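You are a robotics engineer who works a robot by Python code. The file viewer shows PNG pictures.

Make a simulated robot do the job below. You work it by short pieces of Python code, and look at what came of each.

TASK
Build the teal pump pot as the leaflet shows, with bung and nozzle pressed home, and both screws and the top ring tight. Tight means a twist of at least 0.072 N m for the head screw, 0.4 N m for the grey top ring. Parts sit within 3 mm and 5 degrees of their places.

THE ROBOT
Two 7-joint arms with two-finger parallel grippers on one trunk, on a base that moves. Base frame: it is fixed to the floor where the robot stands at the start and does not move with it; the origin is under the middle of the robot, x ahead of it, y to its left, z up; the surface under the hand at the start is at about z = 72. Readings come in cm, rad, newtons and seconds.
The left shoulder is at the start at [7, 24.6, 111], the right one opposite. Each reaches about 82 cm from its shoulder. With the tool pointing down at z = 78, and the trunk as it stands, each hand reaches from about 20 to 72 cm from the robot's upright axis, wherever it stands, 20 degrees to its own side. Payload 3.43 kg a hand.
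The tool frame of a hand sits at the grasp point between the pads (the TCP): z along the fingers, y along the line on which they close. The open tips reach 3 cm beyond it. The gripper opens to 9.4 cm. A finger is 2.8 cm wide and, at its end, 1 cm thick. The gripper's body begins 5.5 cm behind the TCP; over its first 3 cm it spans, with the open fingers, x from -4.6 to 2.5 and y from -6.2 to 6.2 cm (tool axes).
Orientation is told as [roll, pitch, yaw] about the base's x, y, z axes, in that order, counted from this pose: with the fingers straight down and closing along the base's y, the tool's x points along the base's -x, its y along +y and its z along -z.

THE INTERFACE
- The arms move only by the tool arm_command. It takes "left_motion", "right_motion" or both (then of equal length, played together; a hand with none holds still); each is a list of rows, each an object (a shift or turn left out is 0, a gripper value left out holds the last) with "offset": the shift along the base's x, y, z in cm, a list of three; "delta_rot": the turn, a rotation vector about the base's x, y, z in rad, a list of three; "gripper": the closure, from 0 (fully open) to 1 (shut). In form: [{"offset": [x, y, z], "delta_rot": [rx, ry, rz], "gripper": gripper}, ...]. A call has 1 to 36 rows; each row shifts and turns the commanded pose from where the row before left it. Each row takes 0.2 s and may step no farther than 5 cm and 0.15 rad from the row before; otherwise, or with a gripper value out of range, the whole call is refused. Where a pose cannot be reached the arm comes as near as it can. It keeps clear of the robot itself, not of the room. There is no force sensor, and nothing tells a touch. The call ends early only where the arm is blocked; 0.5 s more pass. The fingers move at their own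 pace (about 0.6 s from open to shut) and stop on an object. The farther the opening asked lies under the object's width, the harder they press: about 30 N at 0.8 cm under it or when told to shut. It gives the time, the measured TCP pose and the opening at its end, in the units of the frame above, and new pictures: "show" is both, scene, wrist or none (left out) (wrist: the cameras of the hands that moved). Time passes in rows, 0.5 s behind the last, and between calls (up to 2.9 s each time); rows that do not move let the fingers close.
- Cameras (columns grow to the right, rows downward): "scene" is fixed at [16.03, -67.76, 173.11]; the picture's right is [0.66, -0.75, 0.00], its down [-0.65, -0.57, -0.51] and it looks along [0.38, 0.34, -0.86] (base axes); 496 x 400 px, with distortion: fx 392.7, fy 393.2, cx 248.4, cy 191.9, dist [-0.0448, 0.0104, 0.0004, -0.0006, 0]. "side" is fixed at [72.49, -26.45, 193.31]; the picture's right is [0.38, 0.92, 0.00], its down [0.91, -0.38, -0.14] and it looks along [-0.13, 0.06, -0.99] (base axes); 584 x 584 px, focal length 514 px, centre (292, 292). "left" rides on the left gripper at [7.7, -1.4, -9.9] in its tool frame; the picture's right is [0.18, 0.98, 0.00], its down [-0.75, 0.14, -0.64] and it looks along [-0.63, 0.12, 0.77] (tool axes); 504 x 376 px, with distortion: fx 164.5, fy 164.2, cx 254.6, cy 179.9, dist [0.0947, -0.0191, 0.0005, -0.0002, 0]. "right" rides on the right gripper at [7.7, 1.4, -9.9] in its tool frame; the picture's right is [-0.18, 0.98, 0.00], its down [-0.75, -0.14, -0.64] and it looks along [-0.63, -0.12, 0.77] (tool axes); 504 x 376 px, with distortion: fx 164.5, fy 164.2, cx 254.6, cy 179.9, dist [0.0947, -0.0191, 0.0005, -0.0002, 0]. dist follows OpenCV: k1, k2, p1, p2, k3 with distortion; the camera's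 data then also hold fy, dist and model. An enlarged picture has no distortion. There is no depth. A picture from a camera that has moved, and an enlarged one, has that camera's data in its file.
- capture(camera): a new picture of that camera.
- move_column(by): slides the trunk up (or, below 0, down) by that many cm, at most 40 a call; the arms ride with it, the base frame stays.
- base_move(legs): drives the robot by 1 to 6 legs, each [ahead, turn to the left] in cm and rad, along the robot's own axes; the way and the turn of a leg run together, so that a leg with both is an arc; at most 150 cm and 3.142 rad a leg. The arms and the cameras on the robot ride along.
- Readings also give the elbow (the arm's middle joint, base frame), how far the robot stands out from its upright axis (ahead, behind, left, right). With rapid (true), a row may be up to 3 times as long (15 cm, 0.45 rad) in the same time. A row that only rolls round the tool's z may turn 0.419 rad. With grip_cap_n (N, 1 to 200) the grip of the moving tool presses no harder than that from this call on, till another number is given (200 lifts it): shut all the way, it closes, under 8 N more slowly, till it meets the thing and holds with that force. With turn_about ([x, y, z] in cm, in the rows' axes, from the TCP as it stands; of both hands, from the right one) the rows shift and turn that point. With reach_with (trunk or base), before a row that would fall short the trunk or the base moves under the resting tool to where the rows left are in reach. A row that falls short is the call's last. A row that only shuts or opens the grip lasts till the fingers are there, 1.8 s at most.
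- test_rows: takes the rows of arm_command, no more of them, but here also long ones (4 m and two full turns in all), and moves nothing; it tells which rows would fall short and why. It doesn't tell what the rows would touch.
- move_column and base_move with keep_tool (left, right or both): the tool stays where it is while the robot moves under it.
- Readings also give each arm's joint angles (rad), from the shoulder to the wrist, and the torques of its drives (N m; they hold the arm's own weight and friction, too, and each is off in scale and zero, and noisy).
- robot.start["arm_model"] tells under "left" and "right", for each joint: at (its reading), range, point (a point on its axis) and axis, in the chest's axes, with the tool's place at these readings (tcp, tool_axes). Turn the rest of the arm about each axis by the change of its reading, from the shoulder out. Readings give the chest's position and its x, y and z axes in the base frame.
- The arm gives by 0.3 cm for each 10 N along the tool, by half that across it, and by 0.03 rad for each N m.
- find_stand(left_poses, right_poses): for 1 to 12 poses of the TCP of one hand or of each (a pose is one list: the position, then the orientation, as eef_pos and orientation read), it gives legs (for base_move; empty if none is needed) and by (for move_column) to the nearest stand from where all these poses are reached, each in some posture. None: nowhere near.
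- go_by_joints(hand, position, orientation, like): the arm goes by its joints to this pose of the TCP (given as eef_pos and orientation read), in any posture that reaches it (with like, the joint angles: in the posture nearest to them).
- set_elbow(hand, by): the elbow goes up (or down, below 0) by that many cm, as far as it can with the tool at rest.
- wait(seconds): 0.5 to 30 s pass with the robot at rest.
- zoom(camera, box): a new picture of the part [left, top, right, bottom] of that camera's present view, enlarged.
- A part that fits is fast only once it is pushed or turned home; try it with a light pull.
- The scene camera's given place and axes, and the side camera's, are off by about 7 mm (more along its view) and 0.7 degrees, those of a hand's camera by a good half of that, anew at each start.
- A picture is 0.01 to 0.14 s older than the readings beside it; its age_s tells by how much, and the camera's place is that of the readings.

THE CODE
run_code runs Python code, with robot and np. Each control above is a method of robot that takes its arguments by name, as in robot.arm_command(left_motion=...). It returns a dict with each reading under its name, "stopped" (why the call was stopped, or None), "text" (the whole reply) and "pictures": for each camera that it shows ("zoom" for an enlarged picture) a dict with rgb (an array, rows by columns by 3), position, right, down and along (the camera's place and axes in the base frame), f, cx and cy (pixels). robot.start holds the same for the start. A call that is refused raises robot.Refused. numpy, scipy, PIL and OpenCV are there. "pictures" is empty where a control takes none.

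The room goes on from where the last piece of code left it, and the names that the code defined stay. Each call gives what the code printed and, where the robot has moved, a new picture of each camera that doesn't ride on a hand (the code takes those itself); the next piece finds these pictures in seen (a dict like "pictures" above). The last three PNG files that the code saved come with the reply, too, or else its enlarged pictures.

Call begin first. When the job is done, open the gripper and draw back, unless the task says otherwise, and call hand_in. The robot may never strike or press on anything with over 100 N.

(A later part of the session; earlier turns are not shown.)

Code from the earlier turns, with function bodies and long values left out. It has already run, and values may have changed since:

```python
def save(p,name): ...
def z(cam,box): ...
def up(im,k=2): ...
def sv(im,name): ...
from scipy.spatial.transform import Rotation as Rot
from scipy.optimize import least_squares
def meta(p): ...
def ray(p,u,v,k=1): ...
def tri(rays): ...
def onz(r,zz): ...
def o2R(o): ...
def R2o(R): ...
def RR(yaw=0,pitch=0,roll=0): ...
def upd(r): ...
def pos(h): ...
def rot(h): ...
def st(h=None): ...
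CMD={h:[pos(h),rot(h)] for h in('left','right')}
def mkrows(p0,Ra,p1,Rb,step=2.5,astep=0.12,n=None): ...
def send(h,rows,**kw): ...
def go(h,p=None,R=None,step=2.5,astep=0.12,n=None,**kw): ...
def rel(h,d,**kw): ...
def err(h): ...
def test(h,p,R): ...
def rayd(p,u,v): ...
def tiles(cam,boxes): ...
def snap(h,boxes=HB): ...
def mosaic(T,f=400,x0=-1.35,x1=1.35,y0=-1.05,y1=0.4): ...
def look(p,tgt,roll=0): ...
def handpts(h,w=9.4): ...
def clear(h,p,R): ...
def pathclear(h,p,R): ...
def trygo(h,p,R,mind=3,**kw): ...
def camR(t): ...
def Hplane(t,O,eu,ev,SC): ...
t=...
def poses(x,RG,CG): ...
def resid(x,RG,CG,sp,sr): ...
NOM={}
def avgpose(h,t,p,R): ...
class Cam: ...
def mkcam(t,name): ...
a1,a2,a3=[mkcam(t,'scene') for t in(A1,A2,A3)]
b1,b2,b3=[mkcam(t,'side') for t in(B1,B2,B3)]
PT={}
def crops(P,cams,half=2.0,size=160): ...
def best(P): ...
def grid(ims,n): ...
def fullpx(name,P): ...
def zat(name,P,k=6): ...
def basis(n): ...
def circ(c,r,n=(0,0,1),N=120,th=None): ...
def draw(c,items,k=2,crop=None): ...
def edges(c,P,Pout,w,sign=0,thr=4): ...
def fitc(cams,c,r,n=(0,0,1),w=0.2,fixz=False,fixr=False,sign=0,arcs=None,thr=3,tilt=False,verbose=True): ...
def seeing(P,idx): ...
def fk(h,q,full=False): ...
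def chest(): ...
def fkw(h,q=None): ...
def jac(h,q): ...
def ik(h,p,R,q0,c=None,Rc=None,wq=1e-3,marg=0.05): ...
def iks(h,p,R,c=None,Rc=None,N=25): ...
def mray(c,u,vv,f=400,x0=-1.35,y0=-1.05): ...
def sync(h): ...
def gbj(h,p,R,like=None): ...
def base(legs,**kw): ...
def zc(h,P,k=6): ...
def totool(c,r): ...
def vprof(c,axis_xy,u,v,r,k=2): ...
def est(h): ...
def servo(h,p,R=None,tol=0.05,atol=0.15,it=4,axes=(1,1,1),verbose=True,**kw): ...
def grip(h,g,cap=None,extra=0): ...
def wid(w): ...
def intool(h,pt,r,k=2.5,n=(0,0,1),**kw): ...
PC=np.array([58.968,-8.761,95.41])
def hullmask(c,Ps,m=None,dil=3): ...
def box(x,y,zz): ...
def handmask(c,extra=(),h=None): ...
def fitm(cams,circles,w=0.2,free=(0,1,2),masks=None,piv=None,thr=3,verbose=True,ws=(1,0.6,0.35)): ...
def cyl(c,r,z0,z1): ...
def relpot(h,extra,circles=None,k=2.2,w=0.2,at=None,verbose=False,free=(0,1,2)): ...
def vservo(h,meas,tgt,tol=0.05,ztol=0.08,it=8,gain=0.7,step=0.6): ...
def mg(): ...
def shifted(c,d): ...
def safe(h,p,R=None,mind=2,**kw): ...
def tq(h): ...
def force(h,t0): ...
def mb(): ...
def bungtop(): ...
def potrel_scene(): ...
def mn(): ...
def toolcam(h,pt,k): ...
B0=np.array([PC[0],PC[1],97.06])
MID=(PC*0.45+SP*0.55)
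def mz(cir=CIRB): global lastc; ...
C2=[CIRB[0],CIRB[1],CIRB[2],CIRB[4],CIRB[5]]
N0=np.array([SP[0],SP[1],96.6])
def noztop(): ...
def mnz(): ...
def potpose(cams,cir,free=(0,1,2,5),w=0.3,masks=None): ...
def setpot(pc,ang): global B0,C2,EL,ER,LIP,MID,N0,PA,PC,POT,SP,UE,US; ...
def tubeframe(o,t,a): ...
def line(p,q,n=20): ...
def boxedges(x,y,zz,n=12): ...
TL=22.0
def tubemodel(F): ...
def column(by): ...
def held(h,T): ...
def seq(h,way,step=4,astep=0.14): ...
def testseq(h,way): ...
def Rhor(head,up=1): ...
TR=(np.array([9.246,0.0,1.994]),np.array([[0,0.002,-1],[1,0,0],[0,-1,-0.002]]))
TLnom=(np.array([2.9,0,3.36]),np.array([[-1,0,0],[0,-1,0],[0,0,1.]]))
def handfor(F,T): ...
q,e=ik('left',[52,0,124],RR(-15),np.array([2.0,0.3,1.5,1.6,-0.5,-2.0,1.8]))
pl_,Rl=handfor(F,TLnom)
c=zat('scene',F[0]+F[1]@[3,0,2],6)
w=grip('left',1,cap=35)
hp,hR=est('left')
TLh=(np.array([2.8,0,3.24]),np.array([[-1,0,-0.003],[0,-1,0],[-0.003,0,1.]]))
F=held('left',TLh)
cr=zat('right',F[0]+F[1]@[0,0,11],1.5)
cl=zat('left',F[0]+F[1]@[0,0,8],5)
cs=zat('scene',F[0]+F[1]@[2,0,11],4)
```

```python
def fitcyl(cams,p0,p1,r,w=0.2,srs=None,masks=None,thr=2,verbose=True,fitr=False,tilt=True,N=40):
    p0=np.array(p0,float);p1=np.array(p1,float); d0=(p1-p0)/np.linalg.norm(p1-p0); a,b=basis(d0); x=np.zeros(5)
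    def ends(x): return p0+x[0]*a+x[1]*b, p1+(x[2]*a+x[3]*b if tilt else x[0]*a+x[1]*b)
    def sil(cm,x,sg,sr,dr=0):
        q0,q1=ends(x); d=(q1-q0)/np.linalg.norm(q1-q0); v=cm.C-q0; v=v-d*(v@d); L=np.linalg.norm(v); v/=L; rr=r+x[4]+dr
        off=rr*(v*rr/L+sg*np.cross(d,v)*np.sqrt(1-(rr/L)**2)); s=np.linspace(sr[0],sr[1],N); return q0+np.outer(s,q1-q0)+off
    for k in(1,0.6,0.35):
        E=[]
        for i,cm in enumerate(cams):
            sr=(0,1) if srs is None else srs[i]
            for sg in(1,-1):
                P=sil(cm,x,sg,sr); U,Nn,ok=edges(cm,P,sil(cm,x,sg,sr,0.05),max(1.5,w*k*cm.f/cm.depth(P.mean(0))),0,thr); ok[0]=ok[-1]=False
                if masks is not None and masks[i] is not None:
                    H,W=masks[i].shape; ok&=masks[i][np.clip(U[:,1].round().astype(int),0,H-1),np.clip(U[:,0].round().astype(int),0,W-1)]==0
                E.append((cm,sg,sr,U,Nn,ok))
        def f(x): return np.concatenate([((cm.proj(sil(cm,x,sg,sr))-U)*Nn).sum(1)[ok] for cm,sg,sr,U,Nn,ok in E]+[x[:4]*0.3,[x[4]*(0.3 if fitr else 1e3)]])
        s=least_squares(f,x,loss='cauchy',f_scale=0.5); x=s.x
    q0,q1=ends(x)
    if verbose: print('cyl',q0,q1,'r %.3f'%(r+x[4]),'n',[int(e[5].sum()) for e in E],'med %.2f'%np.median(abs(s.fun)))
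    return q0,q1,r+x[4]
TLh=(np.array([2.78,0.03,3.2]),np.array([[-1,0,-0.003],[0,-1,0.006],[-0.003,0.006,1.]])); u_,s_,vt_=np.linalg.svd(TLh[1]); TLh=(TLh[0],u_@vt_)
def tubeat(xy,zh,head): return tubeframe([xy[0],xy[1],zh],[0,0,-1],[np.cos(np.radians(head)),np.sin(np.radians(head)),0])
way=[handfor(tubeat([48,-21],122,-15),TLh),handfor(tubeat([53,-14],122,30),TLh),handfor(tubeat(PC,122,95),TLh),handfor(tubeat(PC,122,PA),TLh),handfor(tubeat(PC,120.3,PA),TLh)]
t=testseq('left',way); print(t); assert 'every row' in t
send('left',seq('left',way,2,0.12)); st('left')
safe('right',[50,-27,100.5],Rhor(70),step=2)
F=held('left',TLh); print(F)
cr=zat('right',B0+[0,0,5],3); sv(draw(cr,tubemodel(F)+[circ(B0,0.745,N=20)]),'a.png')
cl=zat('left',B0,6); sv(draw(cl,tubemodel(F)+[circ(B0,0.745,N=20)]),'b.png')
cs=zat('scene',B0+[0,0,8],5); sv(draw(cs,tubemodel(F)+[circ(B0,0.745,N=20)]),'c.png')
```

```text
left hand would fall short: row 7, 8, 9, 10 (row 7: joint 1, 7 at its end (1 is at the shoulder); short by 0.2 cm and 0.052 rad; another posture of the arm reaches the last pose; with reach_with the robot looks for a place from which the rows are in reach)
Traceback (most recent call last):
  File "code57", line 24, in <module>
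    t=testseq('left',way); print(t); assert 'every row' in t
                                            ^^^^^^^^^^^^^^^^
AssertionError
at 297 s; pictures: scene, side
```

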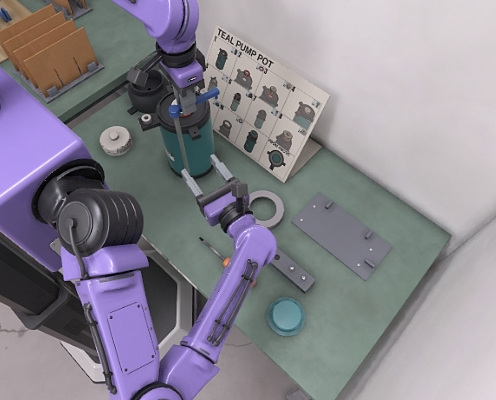

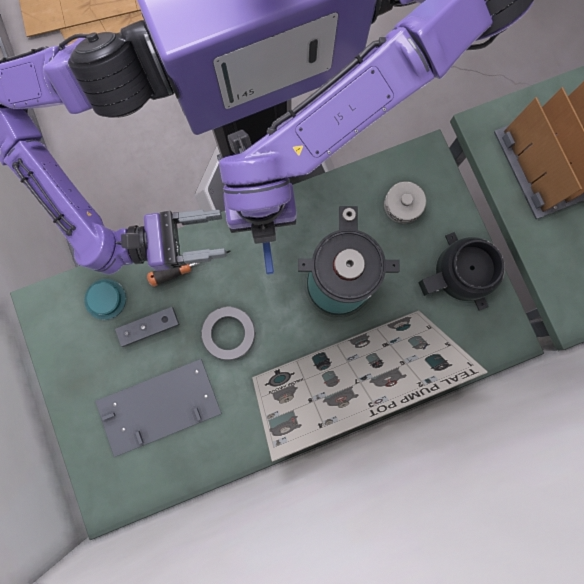

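```python
way=[handfor(tubeat([48,-21],122,-15),TLh),handfor(tubeat([53,-14],122,-70),TLh),handfor(tubeat(PC,122,-140),TLh),handfor(tubeat(PC,122,PA),TLh),handfor(tubeat(PC,120.3,PA),TLh)]
t=testseq('left',way); print(t); assert 'every row' in t
send('left',seq('left',way,2,0.12)); st('left')
safe('right',[50,-27,100.5],Rhor(70),step=2)
F=held('left',TLh); print(F)
cr=zat('right',B0+[0,0,5],3); sv(draw(cr,tubemodel(F)+[circ(B0,0.745,N=20)]),'a.png')
cl=zat('left',B0,6); sv(draw(cl,tubemodel(F)+[circ(B0,0.745,N=20)]),'b.png')
cs=zat('scene',B0+[0,0,8],5); sv(draw(cs,tubemodel(F)+[circ(B0,0.745,N=20)]),'c.png')
```

```text
every row is in reach
left [ 56.27  -7.44 123.94] [ -0.34   0.   157.05] w 1.1 q [ 1.953  0.379  1.803  1.639 -0.225 -2.452 -1.225] tq [11.95  0.14  8.02 -2.98 -0.23  0.32  0.01] elb [47.47, 22.4, 131.19]
(array([ 58.779,  -8.596, 120.765]), array([[-0.921,  0.39 , -0.003],
       [ 0.39 ,  0.921,  0.002],
       [ 0.003,  0.   , -1.   ]]))
at 306 s; pictures: scene, side, a.png, b.png, c.png
```

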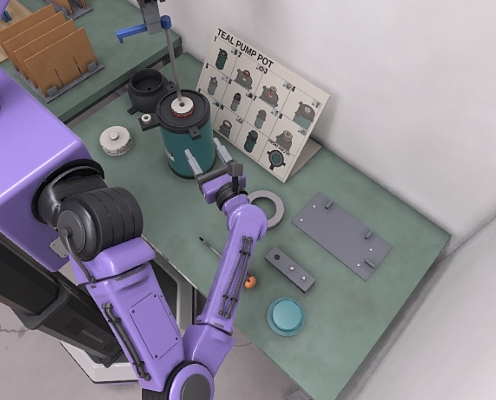

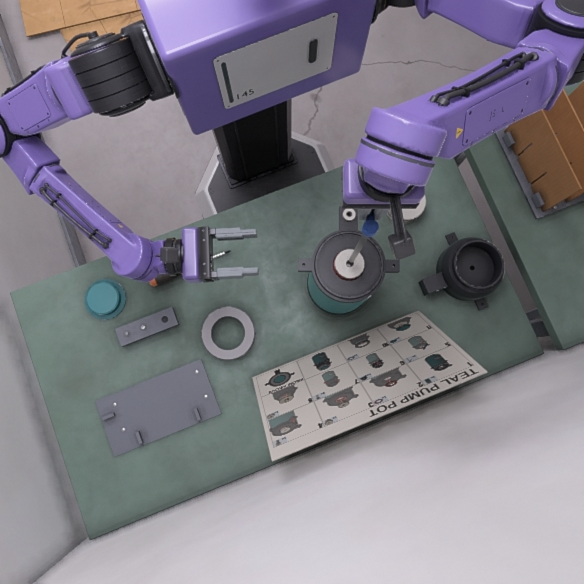

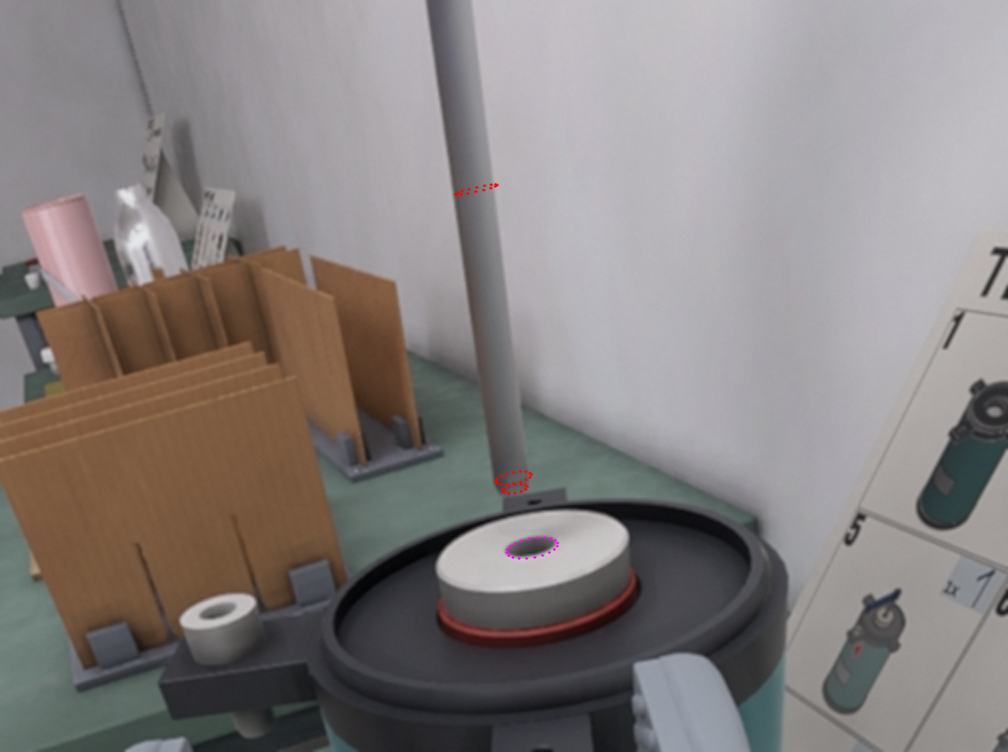

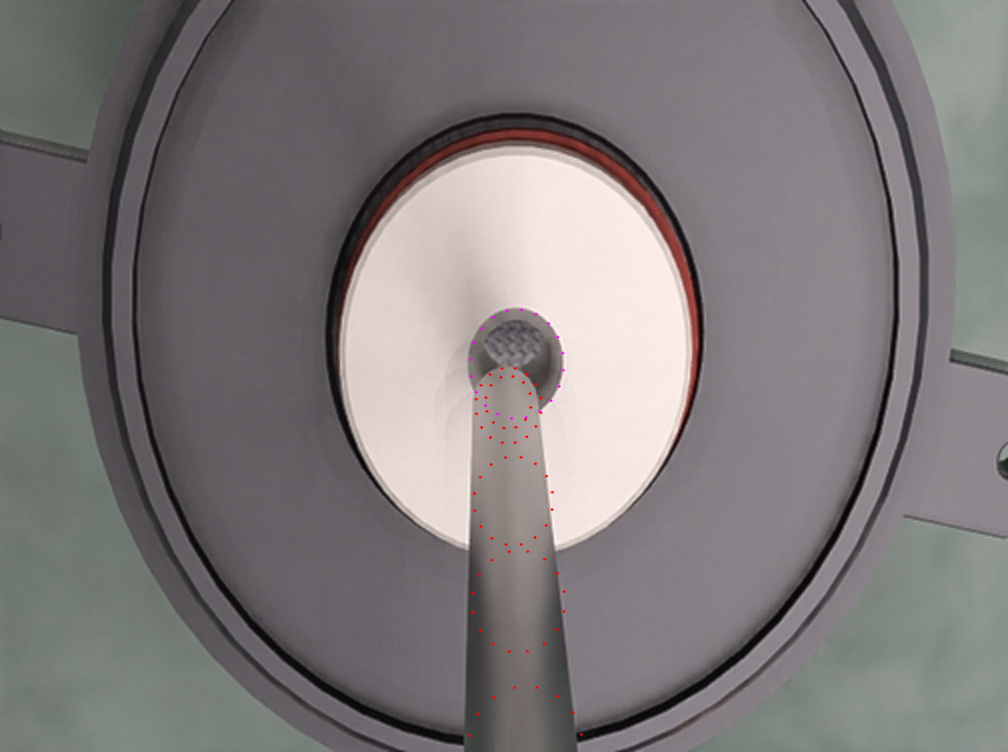

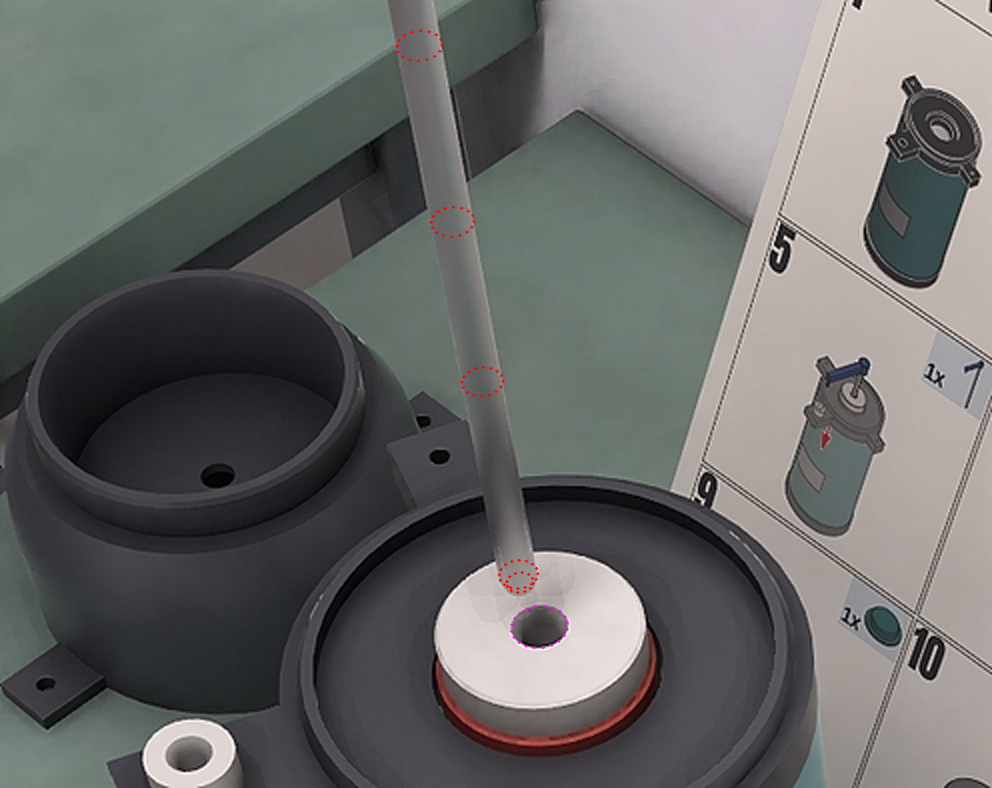

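```python
def potcam(name,at,k,cir,extra=(),w=0.2,free=(0,1),hide=(),verbose=False):
    c=zat(name,at,k); m=handmask(c,extra) if name in NOM else np.zeros(c.rgb.shape[:2],np.uint8)
    if len(hide): m=hullmask(c,hide,m)
    x,P=fitm([c],cir,w=w,masks=[m],free=free,verbose=verbose); return shifted(c,x[:3]),x[:3]
def mtube(verbose=False):
    F=held('left',TLh); hide=[F[0]+cyl([0,0],0.75,0,TL+0.2)@F[1].T]
    cr,d1=potcam('right',B0+[0,0,4],3.5,C2[:3],hide=hide); cl,d2=potcam('left',B0,5,C2[:3],hide=hide); cs,d3=potcam('scene',B0+[0,0,7],5,C2[:3],hide=hide)
    zt=max(F[0][2]-TL+0.5,97.6); p1=F[0]+F[1][:,2]*(F[0][2]-zt); p0=p1-F[1][:,2]*min(12,F[0][2]-zt-1)
    q0,q1,r=fitcyl([cr,cl,cs],p0,p1,0.48,w=0.3,verbose=verbose,fitr=True)
    d=(q1-q0)/np.linalg.norm(q1-q0); zz=max(F[0][2]-TL,97.06)
    global dbg; dbg=(cr,cl,cs,q0,q1)
    return np.r_[(q1+d*(zz-q1[2])/d[2])[:2],F[0][2]-TL],d
print(mtube(True))
go('left',CMD['left'][0]+[0.2,-0.15,-1.0],step=0.5)
print(mtube(True))
vservo('left',lambda:mtube()[0],[PC[0],PC[1],97.5],tol=0.06,ztol=0.2,it=6)
print(mtube(True))
cr,cl,cs,q0,q1=dbg
sv(draw(cl,[circ(q0,0.48,N=20),circ(q1,0.48,N=20),circ(B0,0.745,N=20)]),'a.png');sv(draw(cr,[circ(q0,0.48,N=20),circ(q1,0.48,N=20),circ(B0,0.745,N=20)]),'b.png')
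```

```text
cyl [ 58.763  -8.555 111.265] [58.702 -8.526 99.266] r 0.495 n [27, 26, 38, 38, 33, 37] med 0.13
(array([58.699, -8.525, 98.765]), array([-0.005,  0.002, -1.   ]))
cyl [ 59.154  -8.7   110.086] [59.078 -8.683 98.086] r 0.493 n [30, 29, 37, 35, 37, 37] med 0.18
(array([59.075, -8.682, 97.586]), array([-0.006,  0.001, -1.   ]))
  vs 0 [59.075 -8.682 97.586] e [-0.142 -0.071 -0.086] cmd [ 56.574  -7.791 122.492]
  vs 1 [59.047 -8.721 97.561] e [-0.114 -0.032 -0.061] cmd [ 56.475  -7.841 122.431]
  vs 2 [58.931 -8.738 97.475] e [ 0.002 -0.015  0.025] cmd [ 56.395  -7.864 122.389]
cyl [ 58.99   -8.764 109.975] [58.932 -8.74  97.975] r 0.494 n [30, 30, 37, 37, 36, 37] med 0.17
(array([58.929, -8.739, 97.475]), array([-0.005,  0.002, -1.   ]))
at 308 s; pictures: scene, side, a.png, b.png
```

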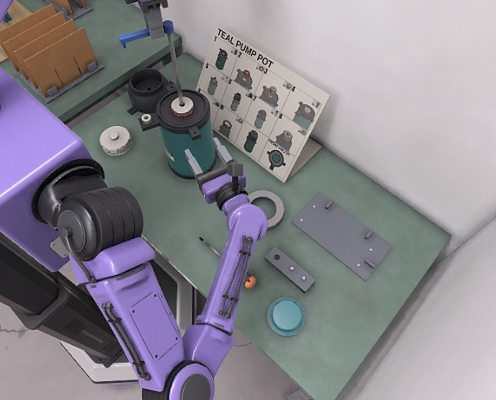

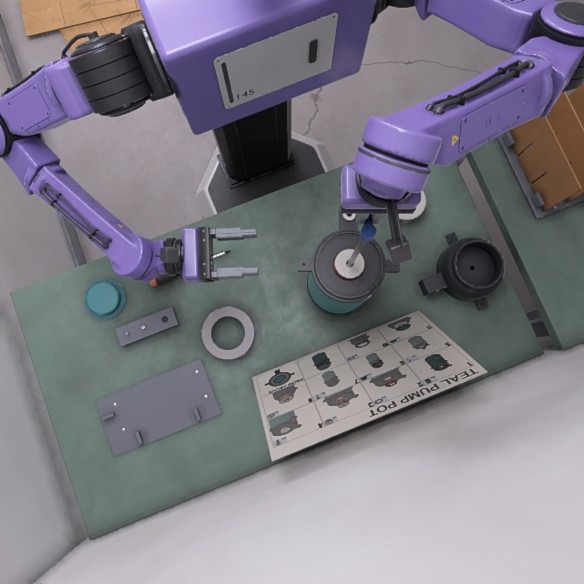

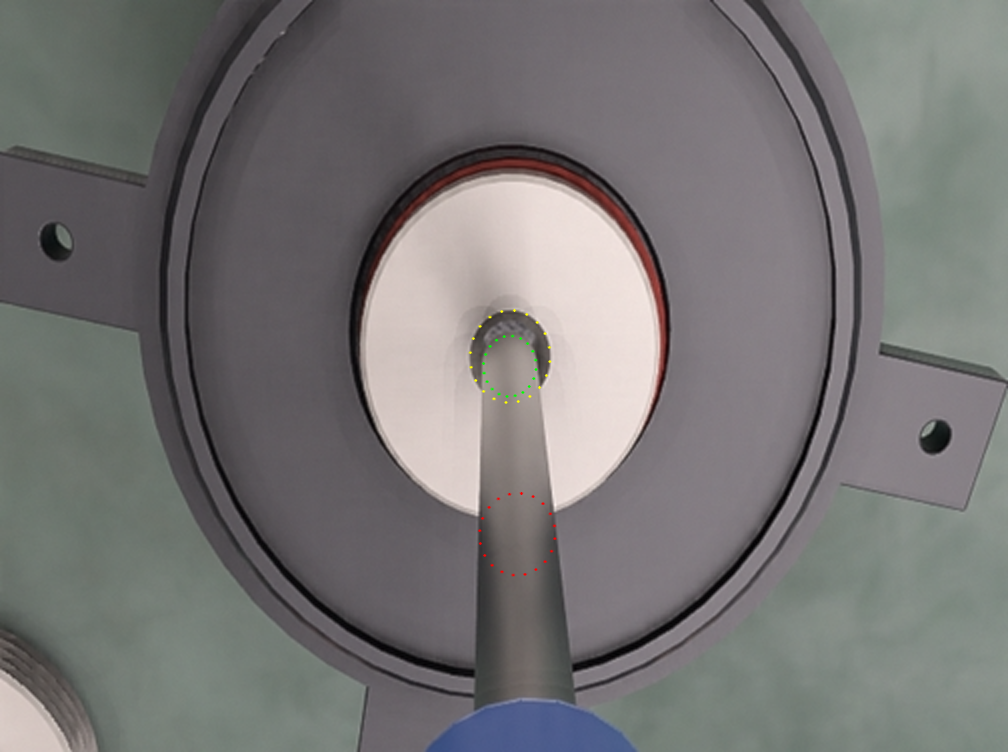

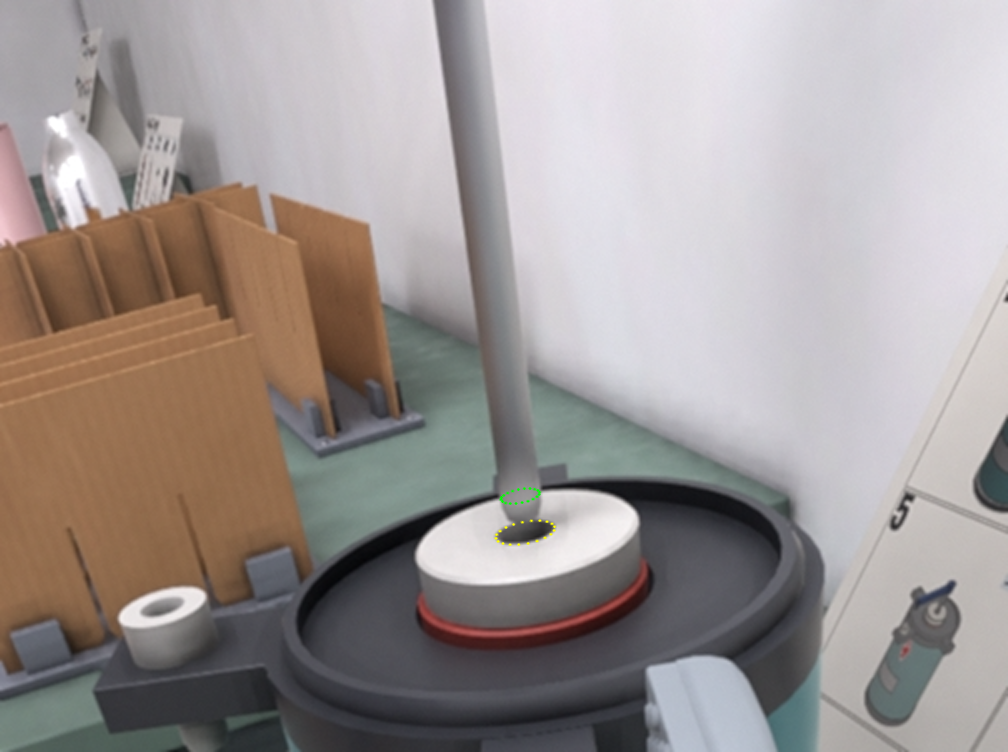

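```python
t0=tq('left'); g0=est('left')[0][2]-CMD['left'][0][2]
for k in range(8):
    rel('left',[0,0,-0.55],step=0.3); p,d=mtube(); F_=force('left',t0); give=est('left')[0][2]-CMD['left'][0][2]-g0
    print(p,d,'give %.2f'%give,F_)
    if give>0.3 or F_[2]>8: raise RuntimeError('resist')
for k in range(12):
    if p[2]<77.2: break
    e=np.r_[(PC[:2]-p[:2])*0.5,0]; rv=np.cross(d,[0,0,-1])*0.4; Rn=Rot.from_rotvec(rv).as_matrix()
    piv=np.array([p[0],p[1],97.06]); cp=piv+Rn@(CMD['left'][0]-piv)
    go('left',cp+e+[0,0,-min(1.5,p[2]-77.0)],Rn@CMD['left'][1],step=0.6); 
    F=held('left',TLh)
    if F[0][2]>100.5: p,d=mtube()
    else: p=np.r_[PC[:2],F[0][2]-TL]; d=np.array([0,0,-1.])
    F_=force('left',t0); give=est('left')[0][2]-CMD['left'][0][2]-g0
    print(p,d,'give %.2f'%give,F_,F[0])
    if give>0.4 or F_[2]>9: raise RuntimeError('resist')
F=held('left',TLh); print(F, F[0]+F[1]@[9.8,0,0.9],N0)
cr=zat('right',MID+[0,0,2],4); sv(draw(cr,tubemodel(F)+[circ(N0,0.606,N=20)]),'a.png')
cs=zat('scene',MID+[0,0,2],7); sv(draw(cs,tubemodel(F)+[circ(N0,0.606,N=20)]),'c.png')
```

```text
[58.861 -8.835 96.972] [-0.004  0.003 -1.   ] give 0.05 [-0.404  0.06   0.935]
[58.865 -8.774 96.36 ] [-0.004  0.003 -1.   ] give -0.02 [ 0.119 -0.328  0.677]
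[58.867 -8.779 95.861] [-0.005  0.002 -1.   ] give 0.04 [-0.003  0.372  0.587]
[58.907 -8.696 95.471] [-0.003  0.003 -1.   ] give 0.20 [-0.607  0.569  0.348]
[58.921 -8.698 94.715] [-0.003  0.004 -1.   ] give -0.01 [-0.444  0.315  0.873]
[58.921 -8.695 94.386] [-0.003  0.001 -1.   ] give 0.21 [-0.37   0.001  0.237]
[58.932 -8.696 93.806] [-0.004  0.003 -1.   ] give 0.18 [-0.388  0.245  1.054]
[58.893 -8.698 93.324] [-0.002  0.001 -1.   ] give 0.24 [ 0.133 -0.721  0.647]
[58.937 -8.711 91.766] [-0.004  0.003 -1.   ] give 0.19 [-0.459  1.052  0.941] [ 59.008  -8.753 113.766]
[58.946 -8.72  90.346] [-0.005  0.003 -1.   ] give 0.28 [0.057 0.424 0.154] [ 59.048  -8.716 112.346]
[58.903 -8.704 88.768] [-0.003  0.002 -1.   ] give 0.21 [ 0.419 -0.676  0.012] [ 58.92   -8.651 110.768]
[58.945 -8.814 87.245] [ 0.003  0.001 -1.   ] give 0.17 [ 0.192  0.558 -0.435] [ 58.901  -8.816 109.245]
[58.958 -8.699 85.612] [ 0.003 -0.003 -1.   ] give 0.03 [ 0.07  -0.256 -0.681] [ 58.973  -8.641 107.612]
[58.879 -8.724 84.256] [ 0.004  0.    -1.   ] give 0.18 [ 1.985 -1.725 -1.002] [ 58.774  -8.766 106.256]
[58.882 -8.755 82.669] [ 0.003  0.005 -1.   ] give 0.10 [ 0.123  1.052 -0.061] [ 58.855  -8.794 104.669]
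[58.907 -8.704 81.26 ] [ 0.006 -0.001 -1.   ] give 0.17 [ 1.626 -0.984  0.244] [ 58.914  -8.765 103.26 ]
[58.89  -8.714 79.786] [-0.004  0.    -1.   ] give 0.20 [ 1.511 -0.721 -1.675] [ 58.827  -8.714 101.786]
[58.933 -8.753 78.323] [ 0.  0. -1.] give 0.25 [ 0.71   0.489 -1.561] [ 58.952  -8.776 100.323]
[58.933 -8.753 76.867] [ 0.  0. -1.] give 0.11 [ 0.879  0.596 -2.061] [58.888 -8.729 98.867]
(array([58.888, -8.729, 98.867]), array([[-0.921,  0.39 ,  0.   ],
       [ 0.39 ,  0.921,  0.001],
       [ 0.   ,  0.001, -1.   ]])) [49.863 -4.909 97.97 ] [49.93  -4.881 96.619]
at 328 s; pictures: scene, side, a.png, c.png
```

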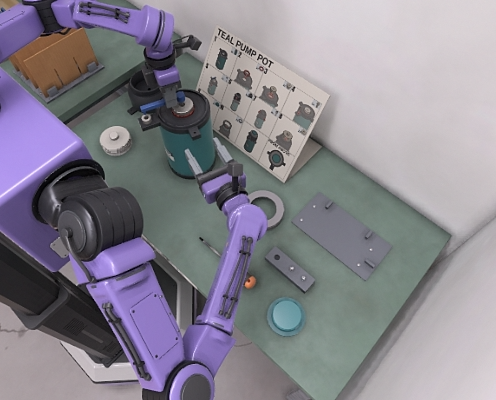

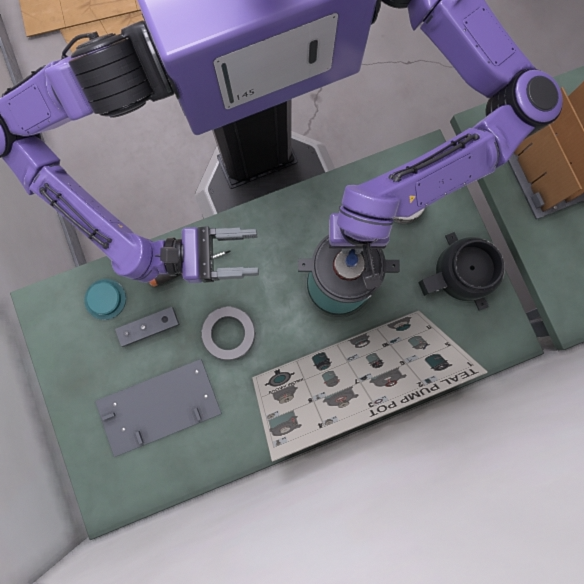

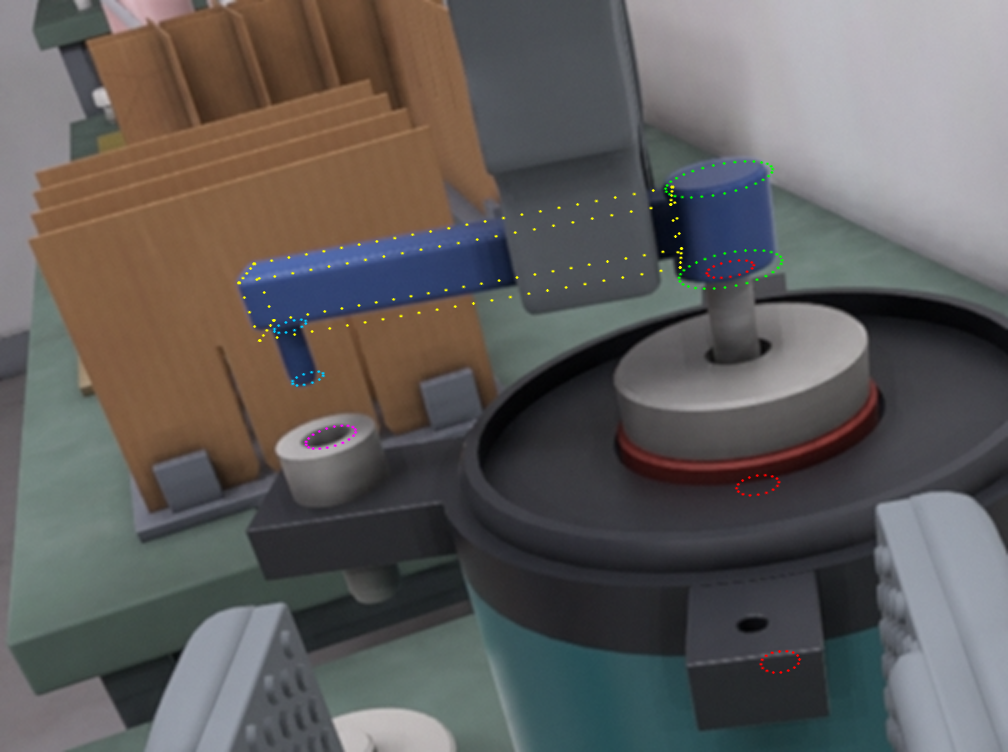

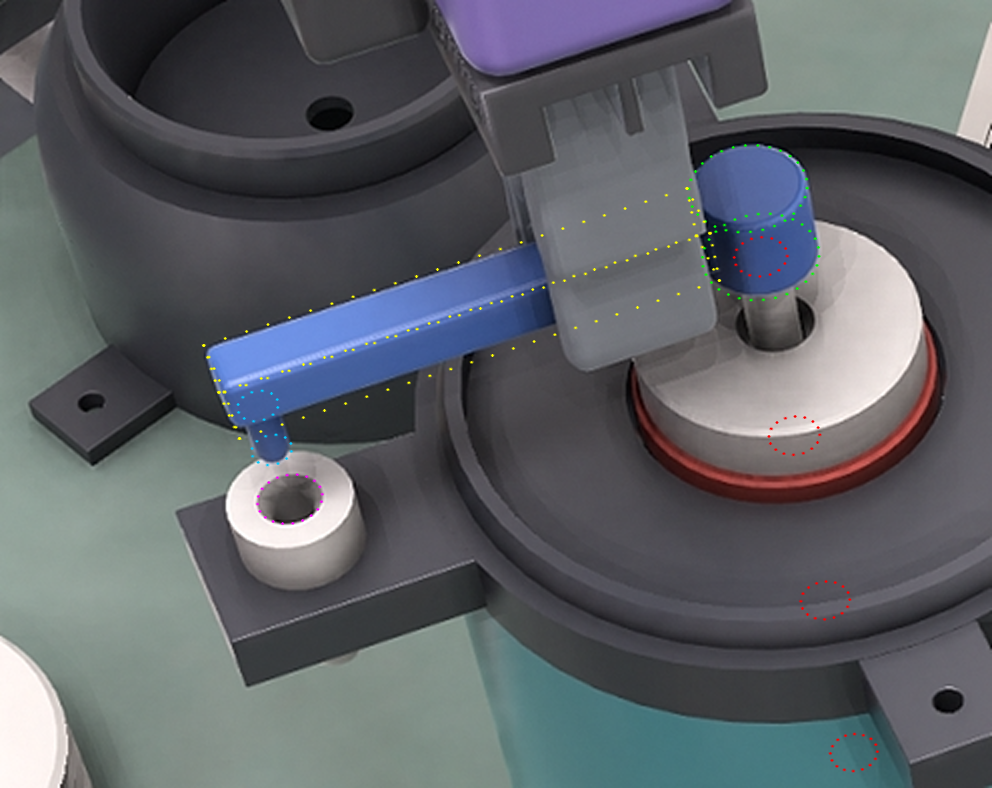

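```python
t0=tq('left'); g0=est('left')[0][2]-CMD['left'][0][2]
for k in range(10):
    F=held('left',TLh)
    rel('left',[0.3*(PC[0]-F[0][0]),0.3*(PC[1]-F[0][1]),-0.35 if F[0][2]>97.5 else -0.15],step=0.3); F=held('left',TLh); F_=force('left',t0); give=est('left')[0][2]-CMD['left'][0][2]-g0
    print(F[0],'give %.2f'%give,F_)
    if give>0.3 or F_[2]>8: break
cr=zat('right',MID+[0,0,2],4); sv(draw(cr,tubemodel(F)),'a.png')
cs=zat('scene',MID+[0,0,2],7); sv(draw(cs,[]),'c.png')
```

```text
[58.957 -8.749 98.668] give 0.15 [-0.506  0.154  0.323]
[58.964 -8.817 98.334] give 0.18 [-1.968  1.713  1.237]
[58.988 -8.822 97.8  ] give -0.01 [-1.231 -0.873  0.512]
[59.013 -8.687 97.457] give -0.01 [-0.223 -0.862 -0.265]
[59.01  -8.699 97.301] give -0.01 [-0.656 -0.953 -0.951]
[58.977 -8.792 97.224] give 0.07 [-0.291  0.048  0.739]
[58.98  -8.795 97.213] give 0.20 [ 0.544 -0.907 -0.532]
[58.925 -8.749 97.104] give 0.23 [ 0.614 -0.238  2.17 ]
[58.918 -8.746 97.109] give 0.39 [0.256 0.576 4.975]
at 334 s; pictures: scene, side, a.png, c.png
```

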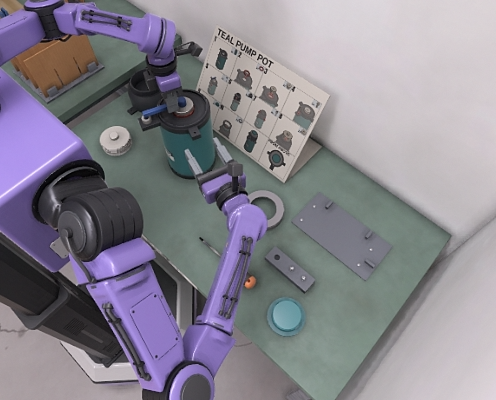

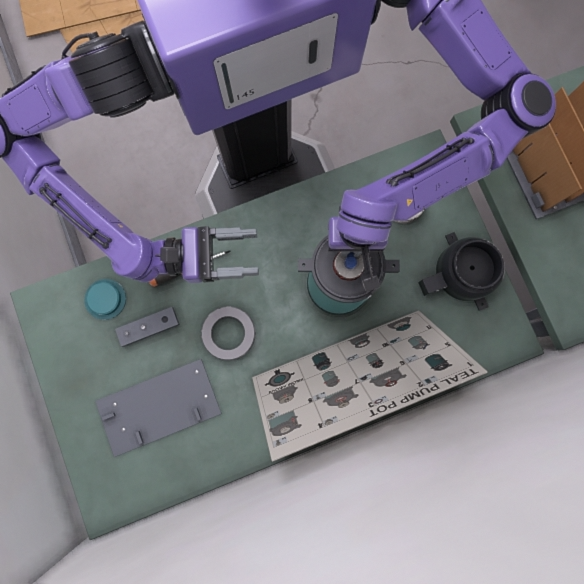

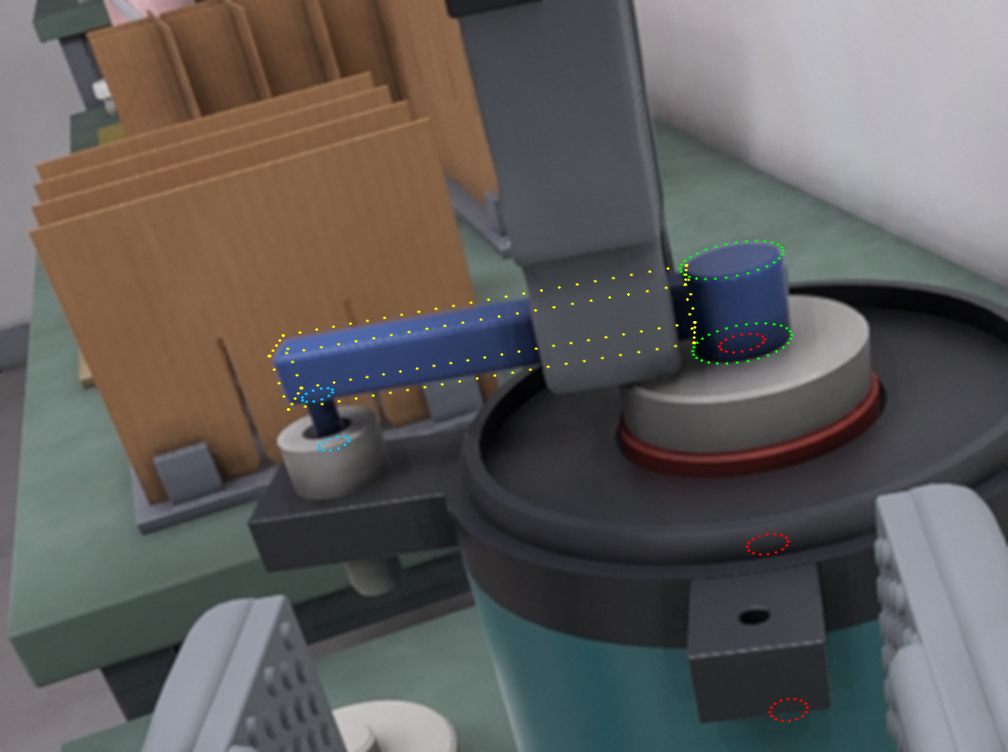

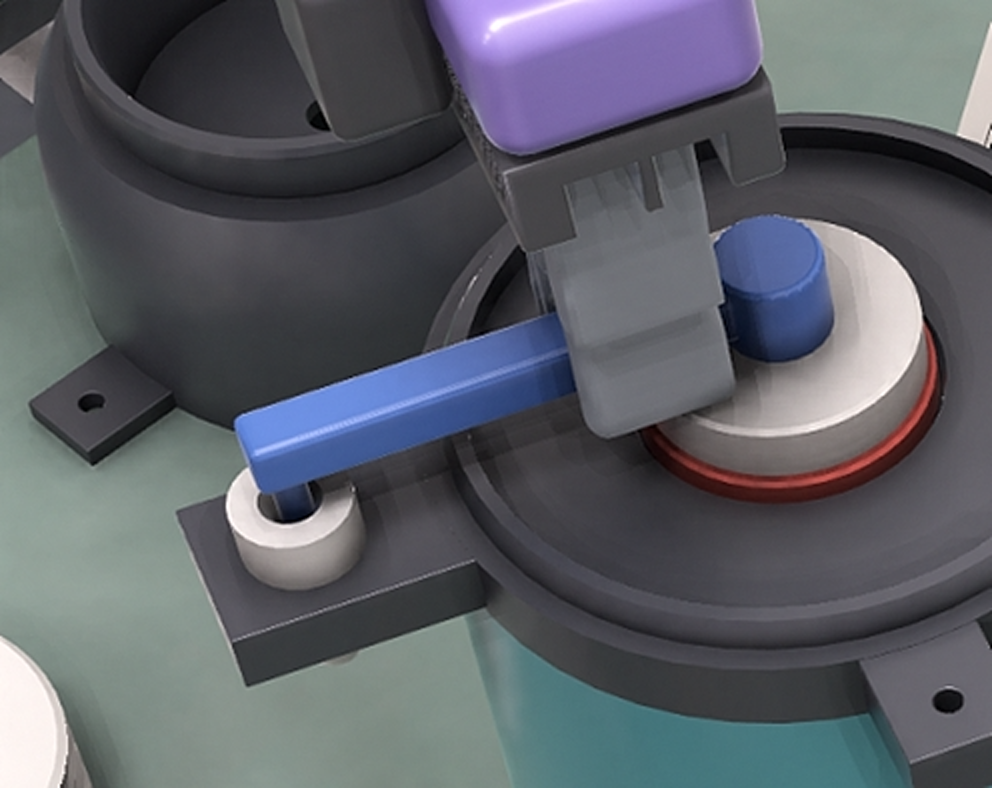

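```python
rel('left',[0,0,0.2]); grip('left',wid(3.2)); rel('left',[0,0,5],step=1)
F=tubeat(PC,97.06,PA)
cr=zat('right',MID+[0,0,2],4); sv(draw(cr,tubemodel(F)),'a.png')
safe('right',[48,-34,104],Rhor(70),step=2.5)
safe('left',[56,8,112],RR(200),step=3)
safe('left',[52,22,112],RR(270),step=3); st()
RGc=onz(b2.ray(941,742,2),73.6); print(RGc)
r1=zat('side',RGc,6); r2=zat('scene',RGc,6)
sv(draw(r1,[circ(RGc,4),circ(RGc,6)]),'b.png'); sv(draw(r2,[circ(RGc,4),circ(RGc,6)]),'c.png')
```

```text
left [ 52.12  22.19 112.57] [  0.17  -0.11 -89.9 ] w 3.22 q [ 1.972  1.459  1.539  2.211 -0.459 -2.314  0.068] tq [ 7.21 -4.07  6.82 -2.36 -0.04  0.1   0.01] elb [27.61, 42.97, 122.2]
right [ 47.84 -33.93 103.88] [-94.25  89.95 156.02] w 6.02 q [ 2.211  2.307  0.585  2.32  -0.281 -1.161  1.845] tq [ 1.03 -4.97  5.6   4.3   0.75  0.33 -0.03] elb [8.28, -57.57, 107.03]
[ 59.839 -37.024  73.6  ]
at 342 s; pictures: scene, side, a.png, b.png, c.png
```

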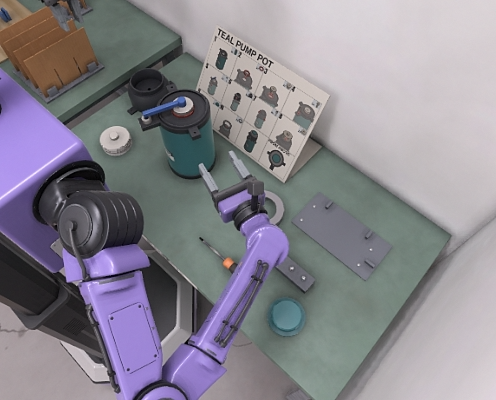

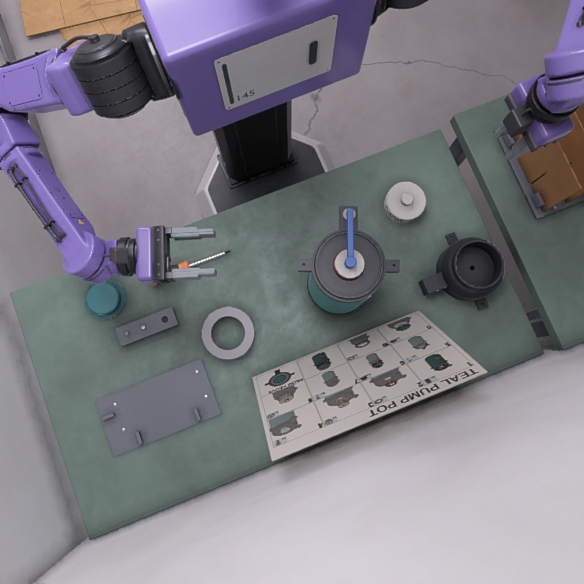

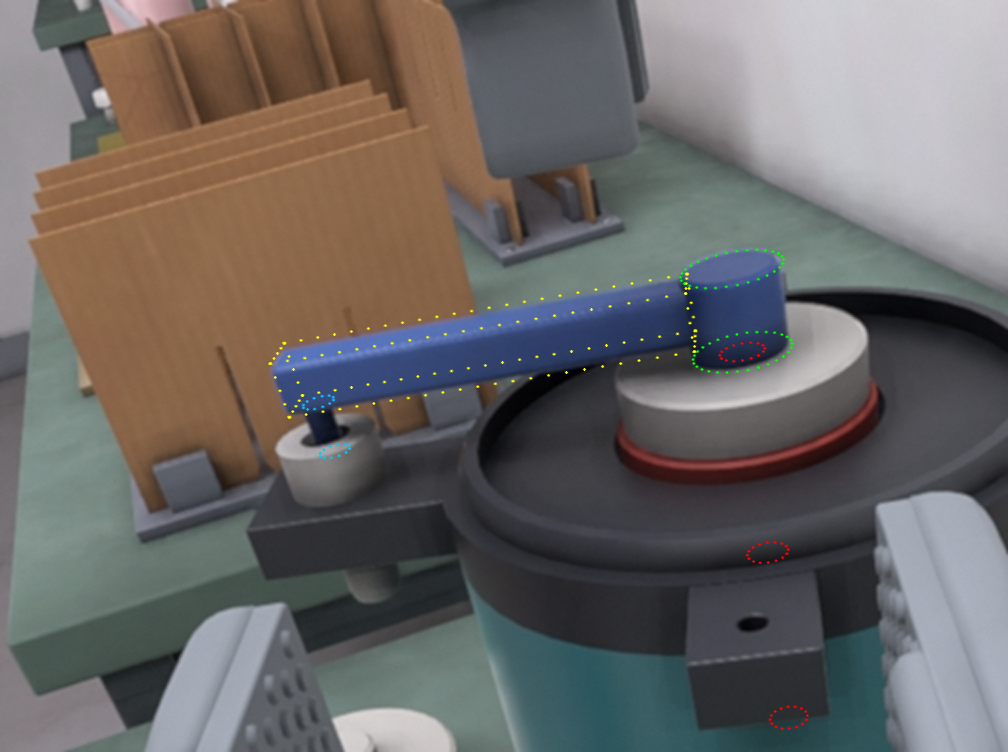

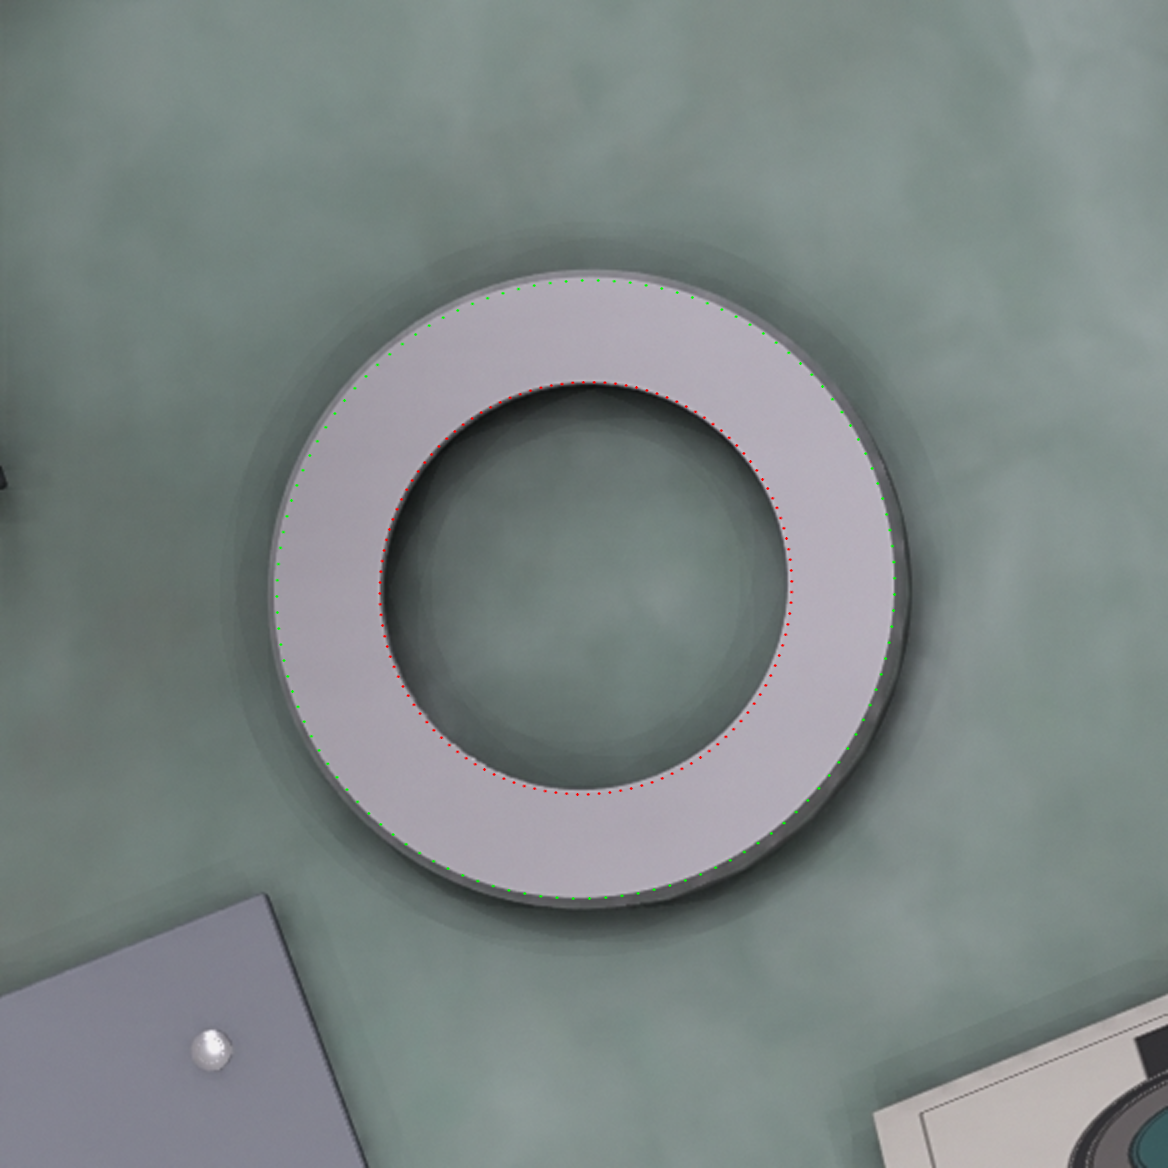

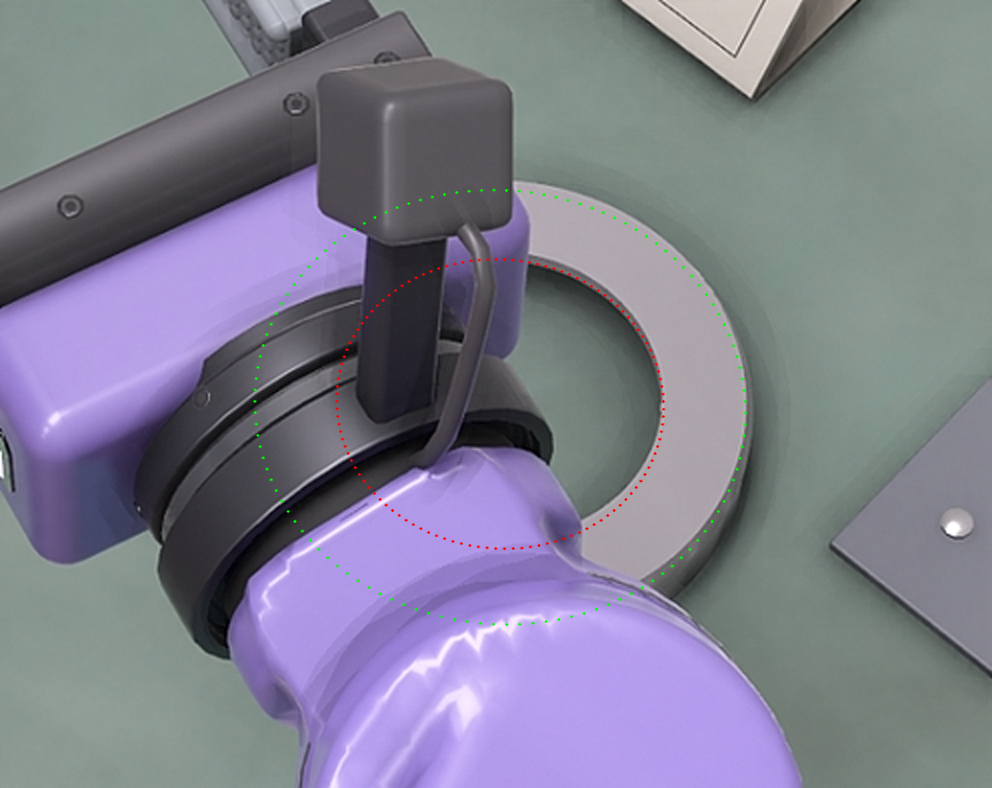

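```python
print('ring'); cs=[r1]+seeing(RGc,[1,3,4,5,9])
fr1=fitc(cs,RGc+[0,0,0.35],3.95,w=0.25); fr2=fitc(cs,RGc+[0,0,0.35],6.02,w=0.12)
HC=np.array([67.83,20.795,80.0])
h1=zat('side',HC-[0,2,4],5); h2=zat('scene',HC-[0,2,4],6)
hv=seeing(HC,[17,22,23,24])
print('head'); fh1=fitc([h1,h2]+hv,HC+[0,0,0.4],4.9,w=0.3); fh2=fitc([h1,h2]+hv,HC+[0,0,0.4],5.4,w=0.2)
fh3=fitc([h1,h2]+hv,PT['headhole'],0.5,w=0.2)
sv(draw(h1,[circ(f[:3],f[3],N=60) for f in(fh1,fh2,fh3)]),'a.png'); sv(draw(hv[1],[circ(f[:3],f[3],N=60) for f in(fh1,fh2,fh3)]),'b.png')
BW=PT['bellowtop']; w1=zat('side',BW,6); w2=zat('scene',BW,6)
print('bellows'); fw1=fitc([w1,w2]+seeing(BW,[16,21,24]),BW,1.2,w=0.2); fw2=fitc([w1,w2]+seeing(BW,[16,21,24]),BW-[0,0,1.0],4.2,w=0.3)
sv(draw(w2,[circ(f[:3],f[3],N=60) for f in(fw1,fw2)]),'c.png')
print('button'); BU=PT['button']; fu1=fitc([a3,b2]+seeing(BU,[0,1,4]),BU,3.4,w=0.3); fu2=fitc([a3,b2]+seeing(BU,[0,1,4]),BU-[0,0,1.8],4.7,w=0.3)
```

```text
ring
circle [ 59.845 -37.     74.051] r 3.930  n [120, 57, 116, 21, 89, 117] med px 0.22
circle [ 59.843 -37.     74.077] r 6.000  n [120, 24, 75, 13, 78, 116] med px 0.04
head
circle [67.847 20.804 80.4  ] r 5.134  n [120, 120, 119, 107, 120, 102] med px 0.16
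circle [67.847 20.806 80.4  ] r 5.498  n [106, 107, 114, 98, 109, 95] med px 0.23
circle [67.848 20.797 76.109] r 0.581  n [120, 120, 120, 120, 120, 120] med px 0.23
bellows
circle [47.13  13.693 76.697] r 1.200  n [103, 91, 120, 120, 120] med px 0.23
circle [47.107 13.678 75.583] r 4.530  n [107, 86, 66, 101, 67] med px 0.37
button
circle [ 41.056 -60.962  74.317] r 3.497  n [120, 114, 46, 36, 54] med px 0.18
circle [ 41.056 -60.958  72.518] r 4.842  n [120, 119, 60, 24, 28] med px 0.18
at 342 s; pictures: a.png, b.png, c.png
```

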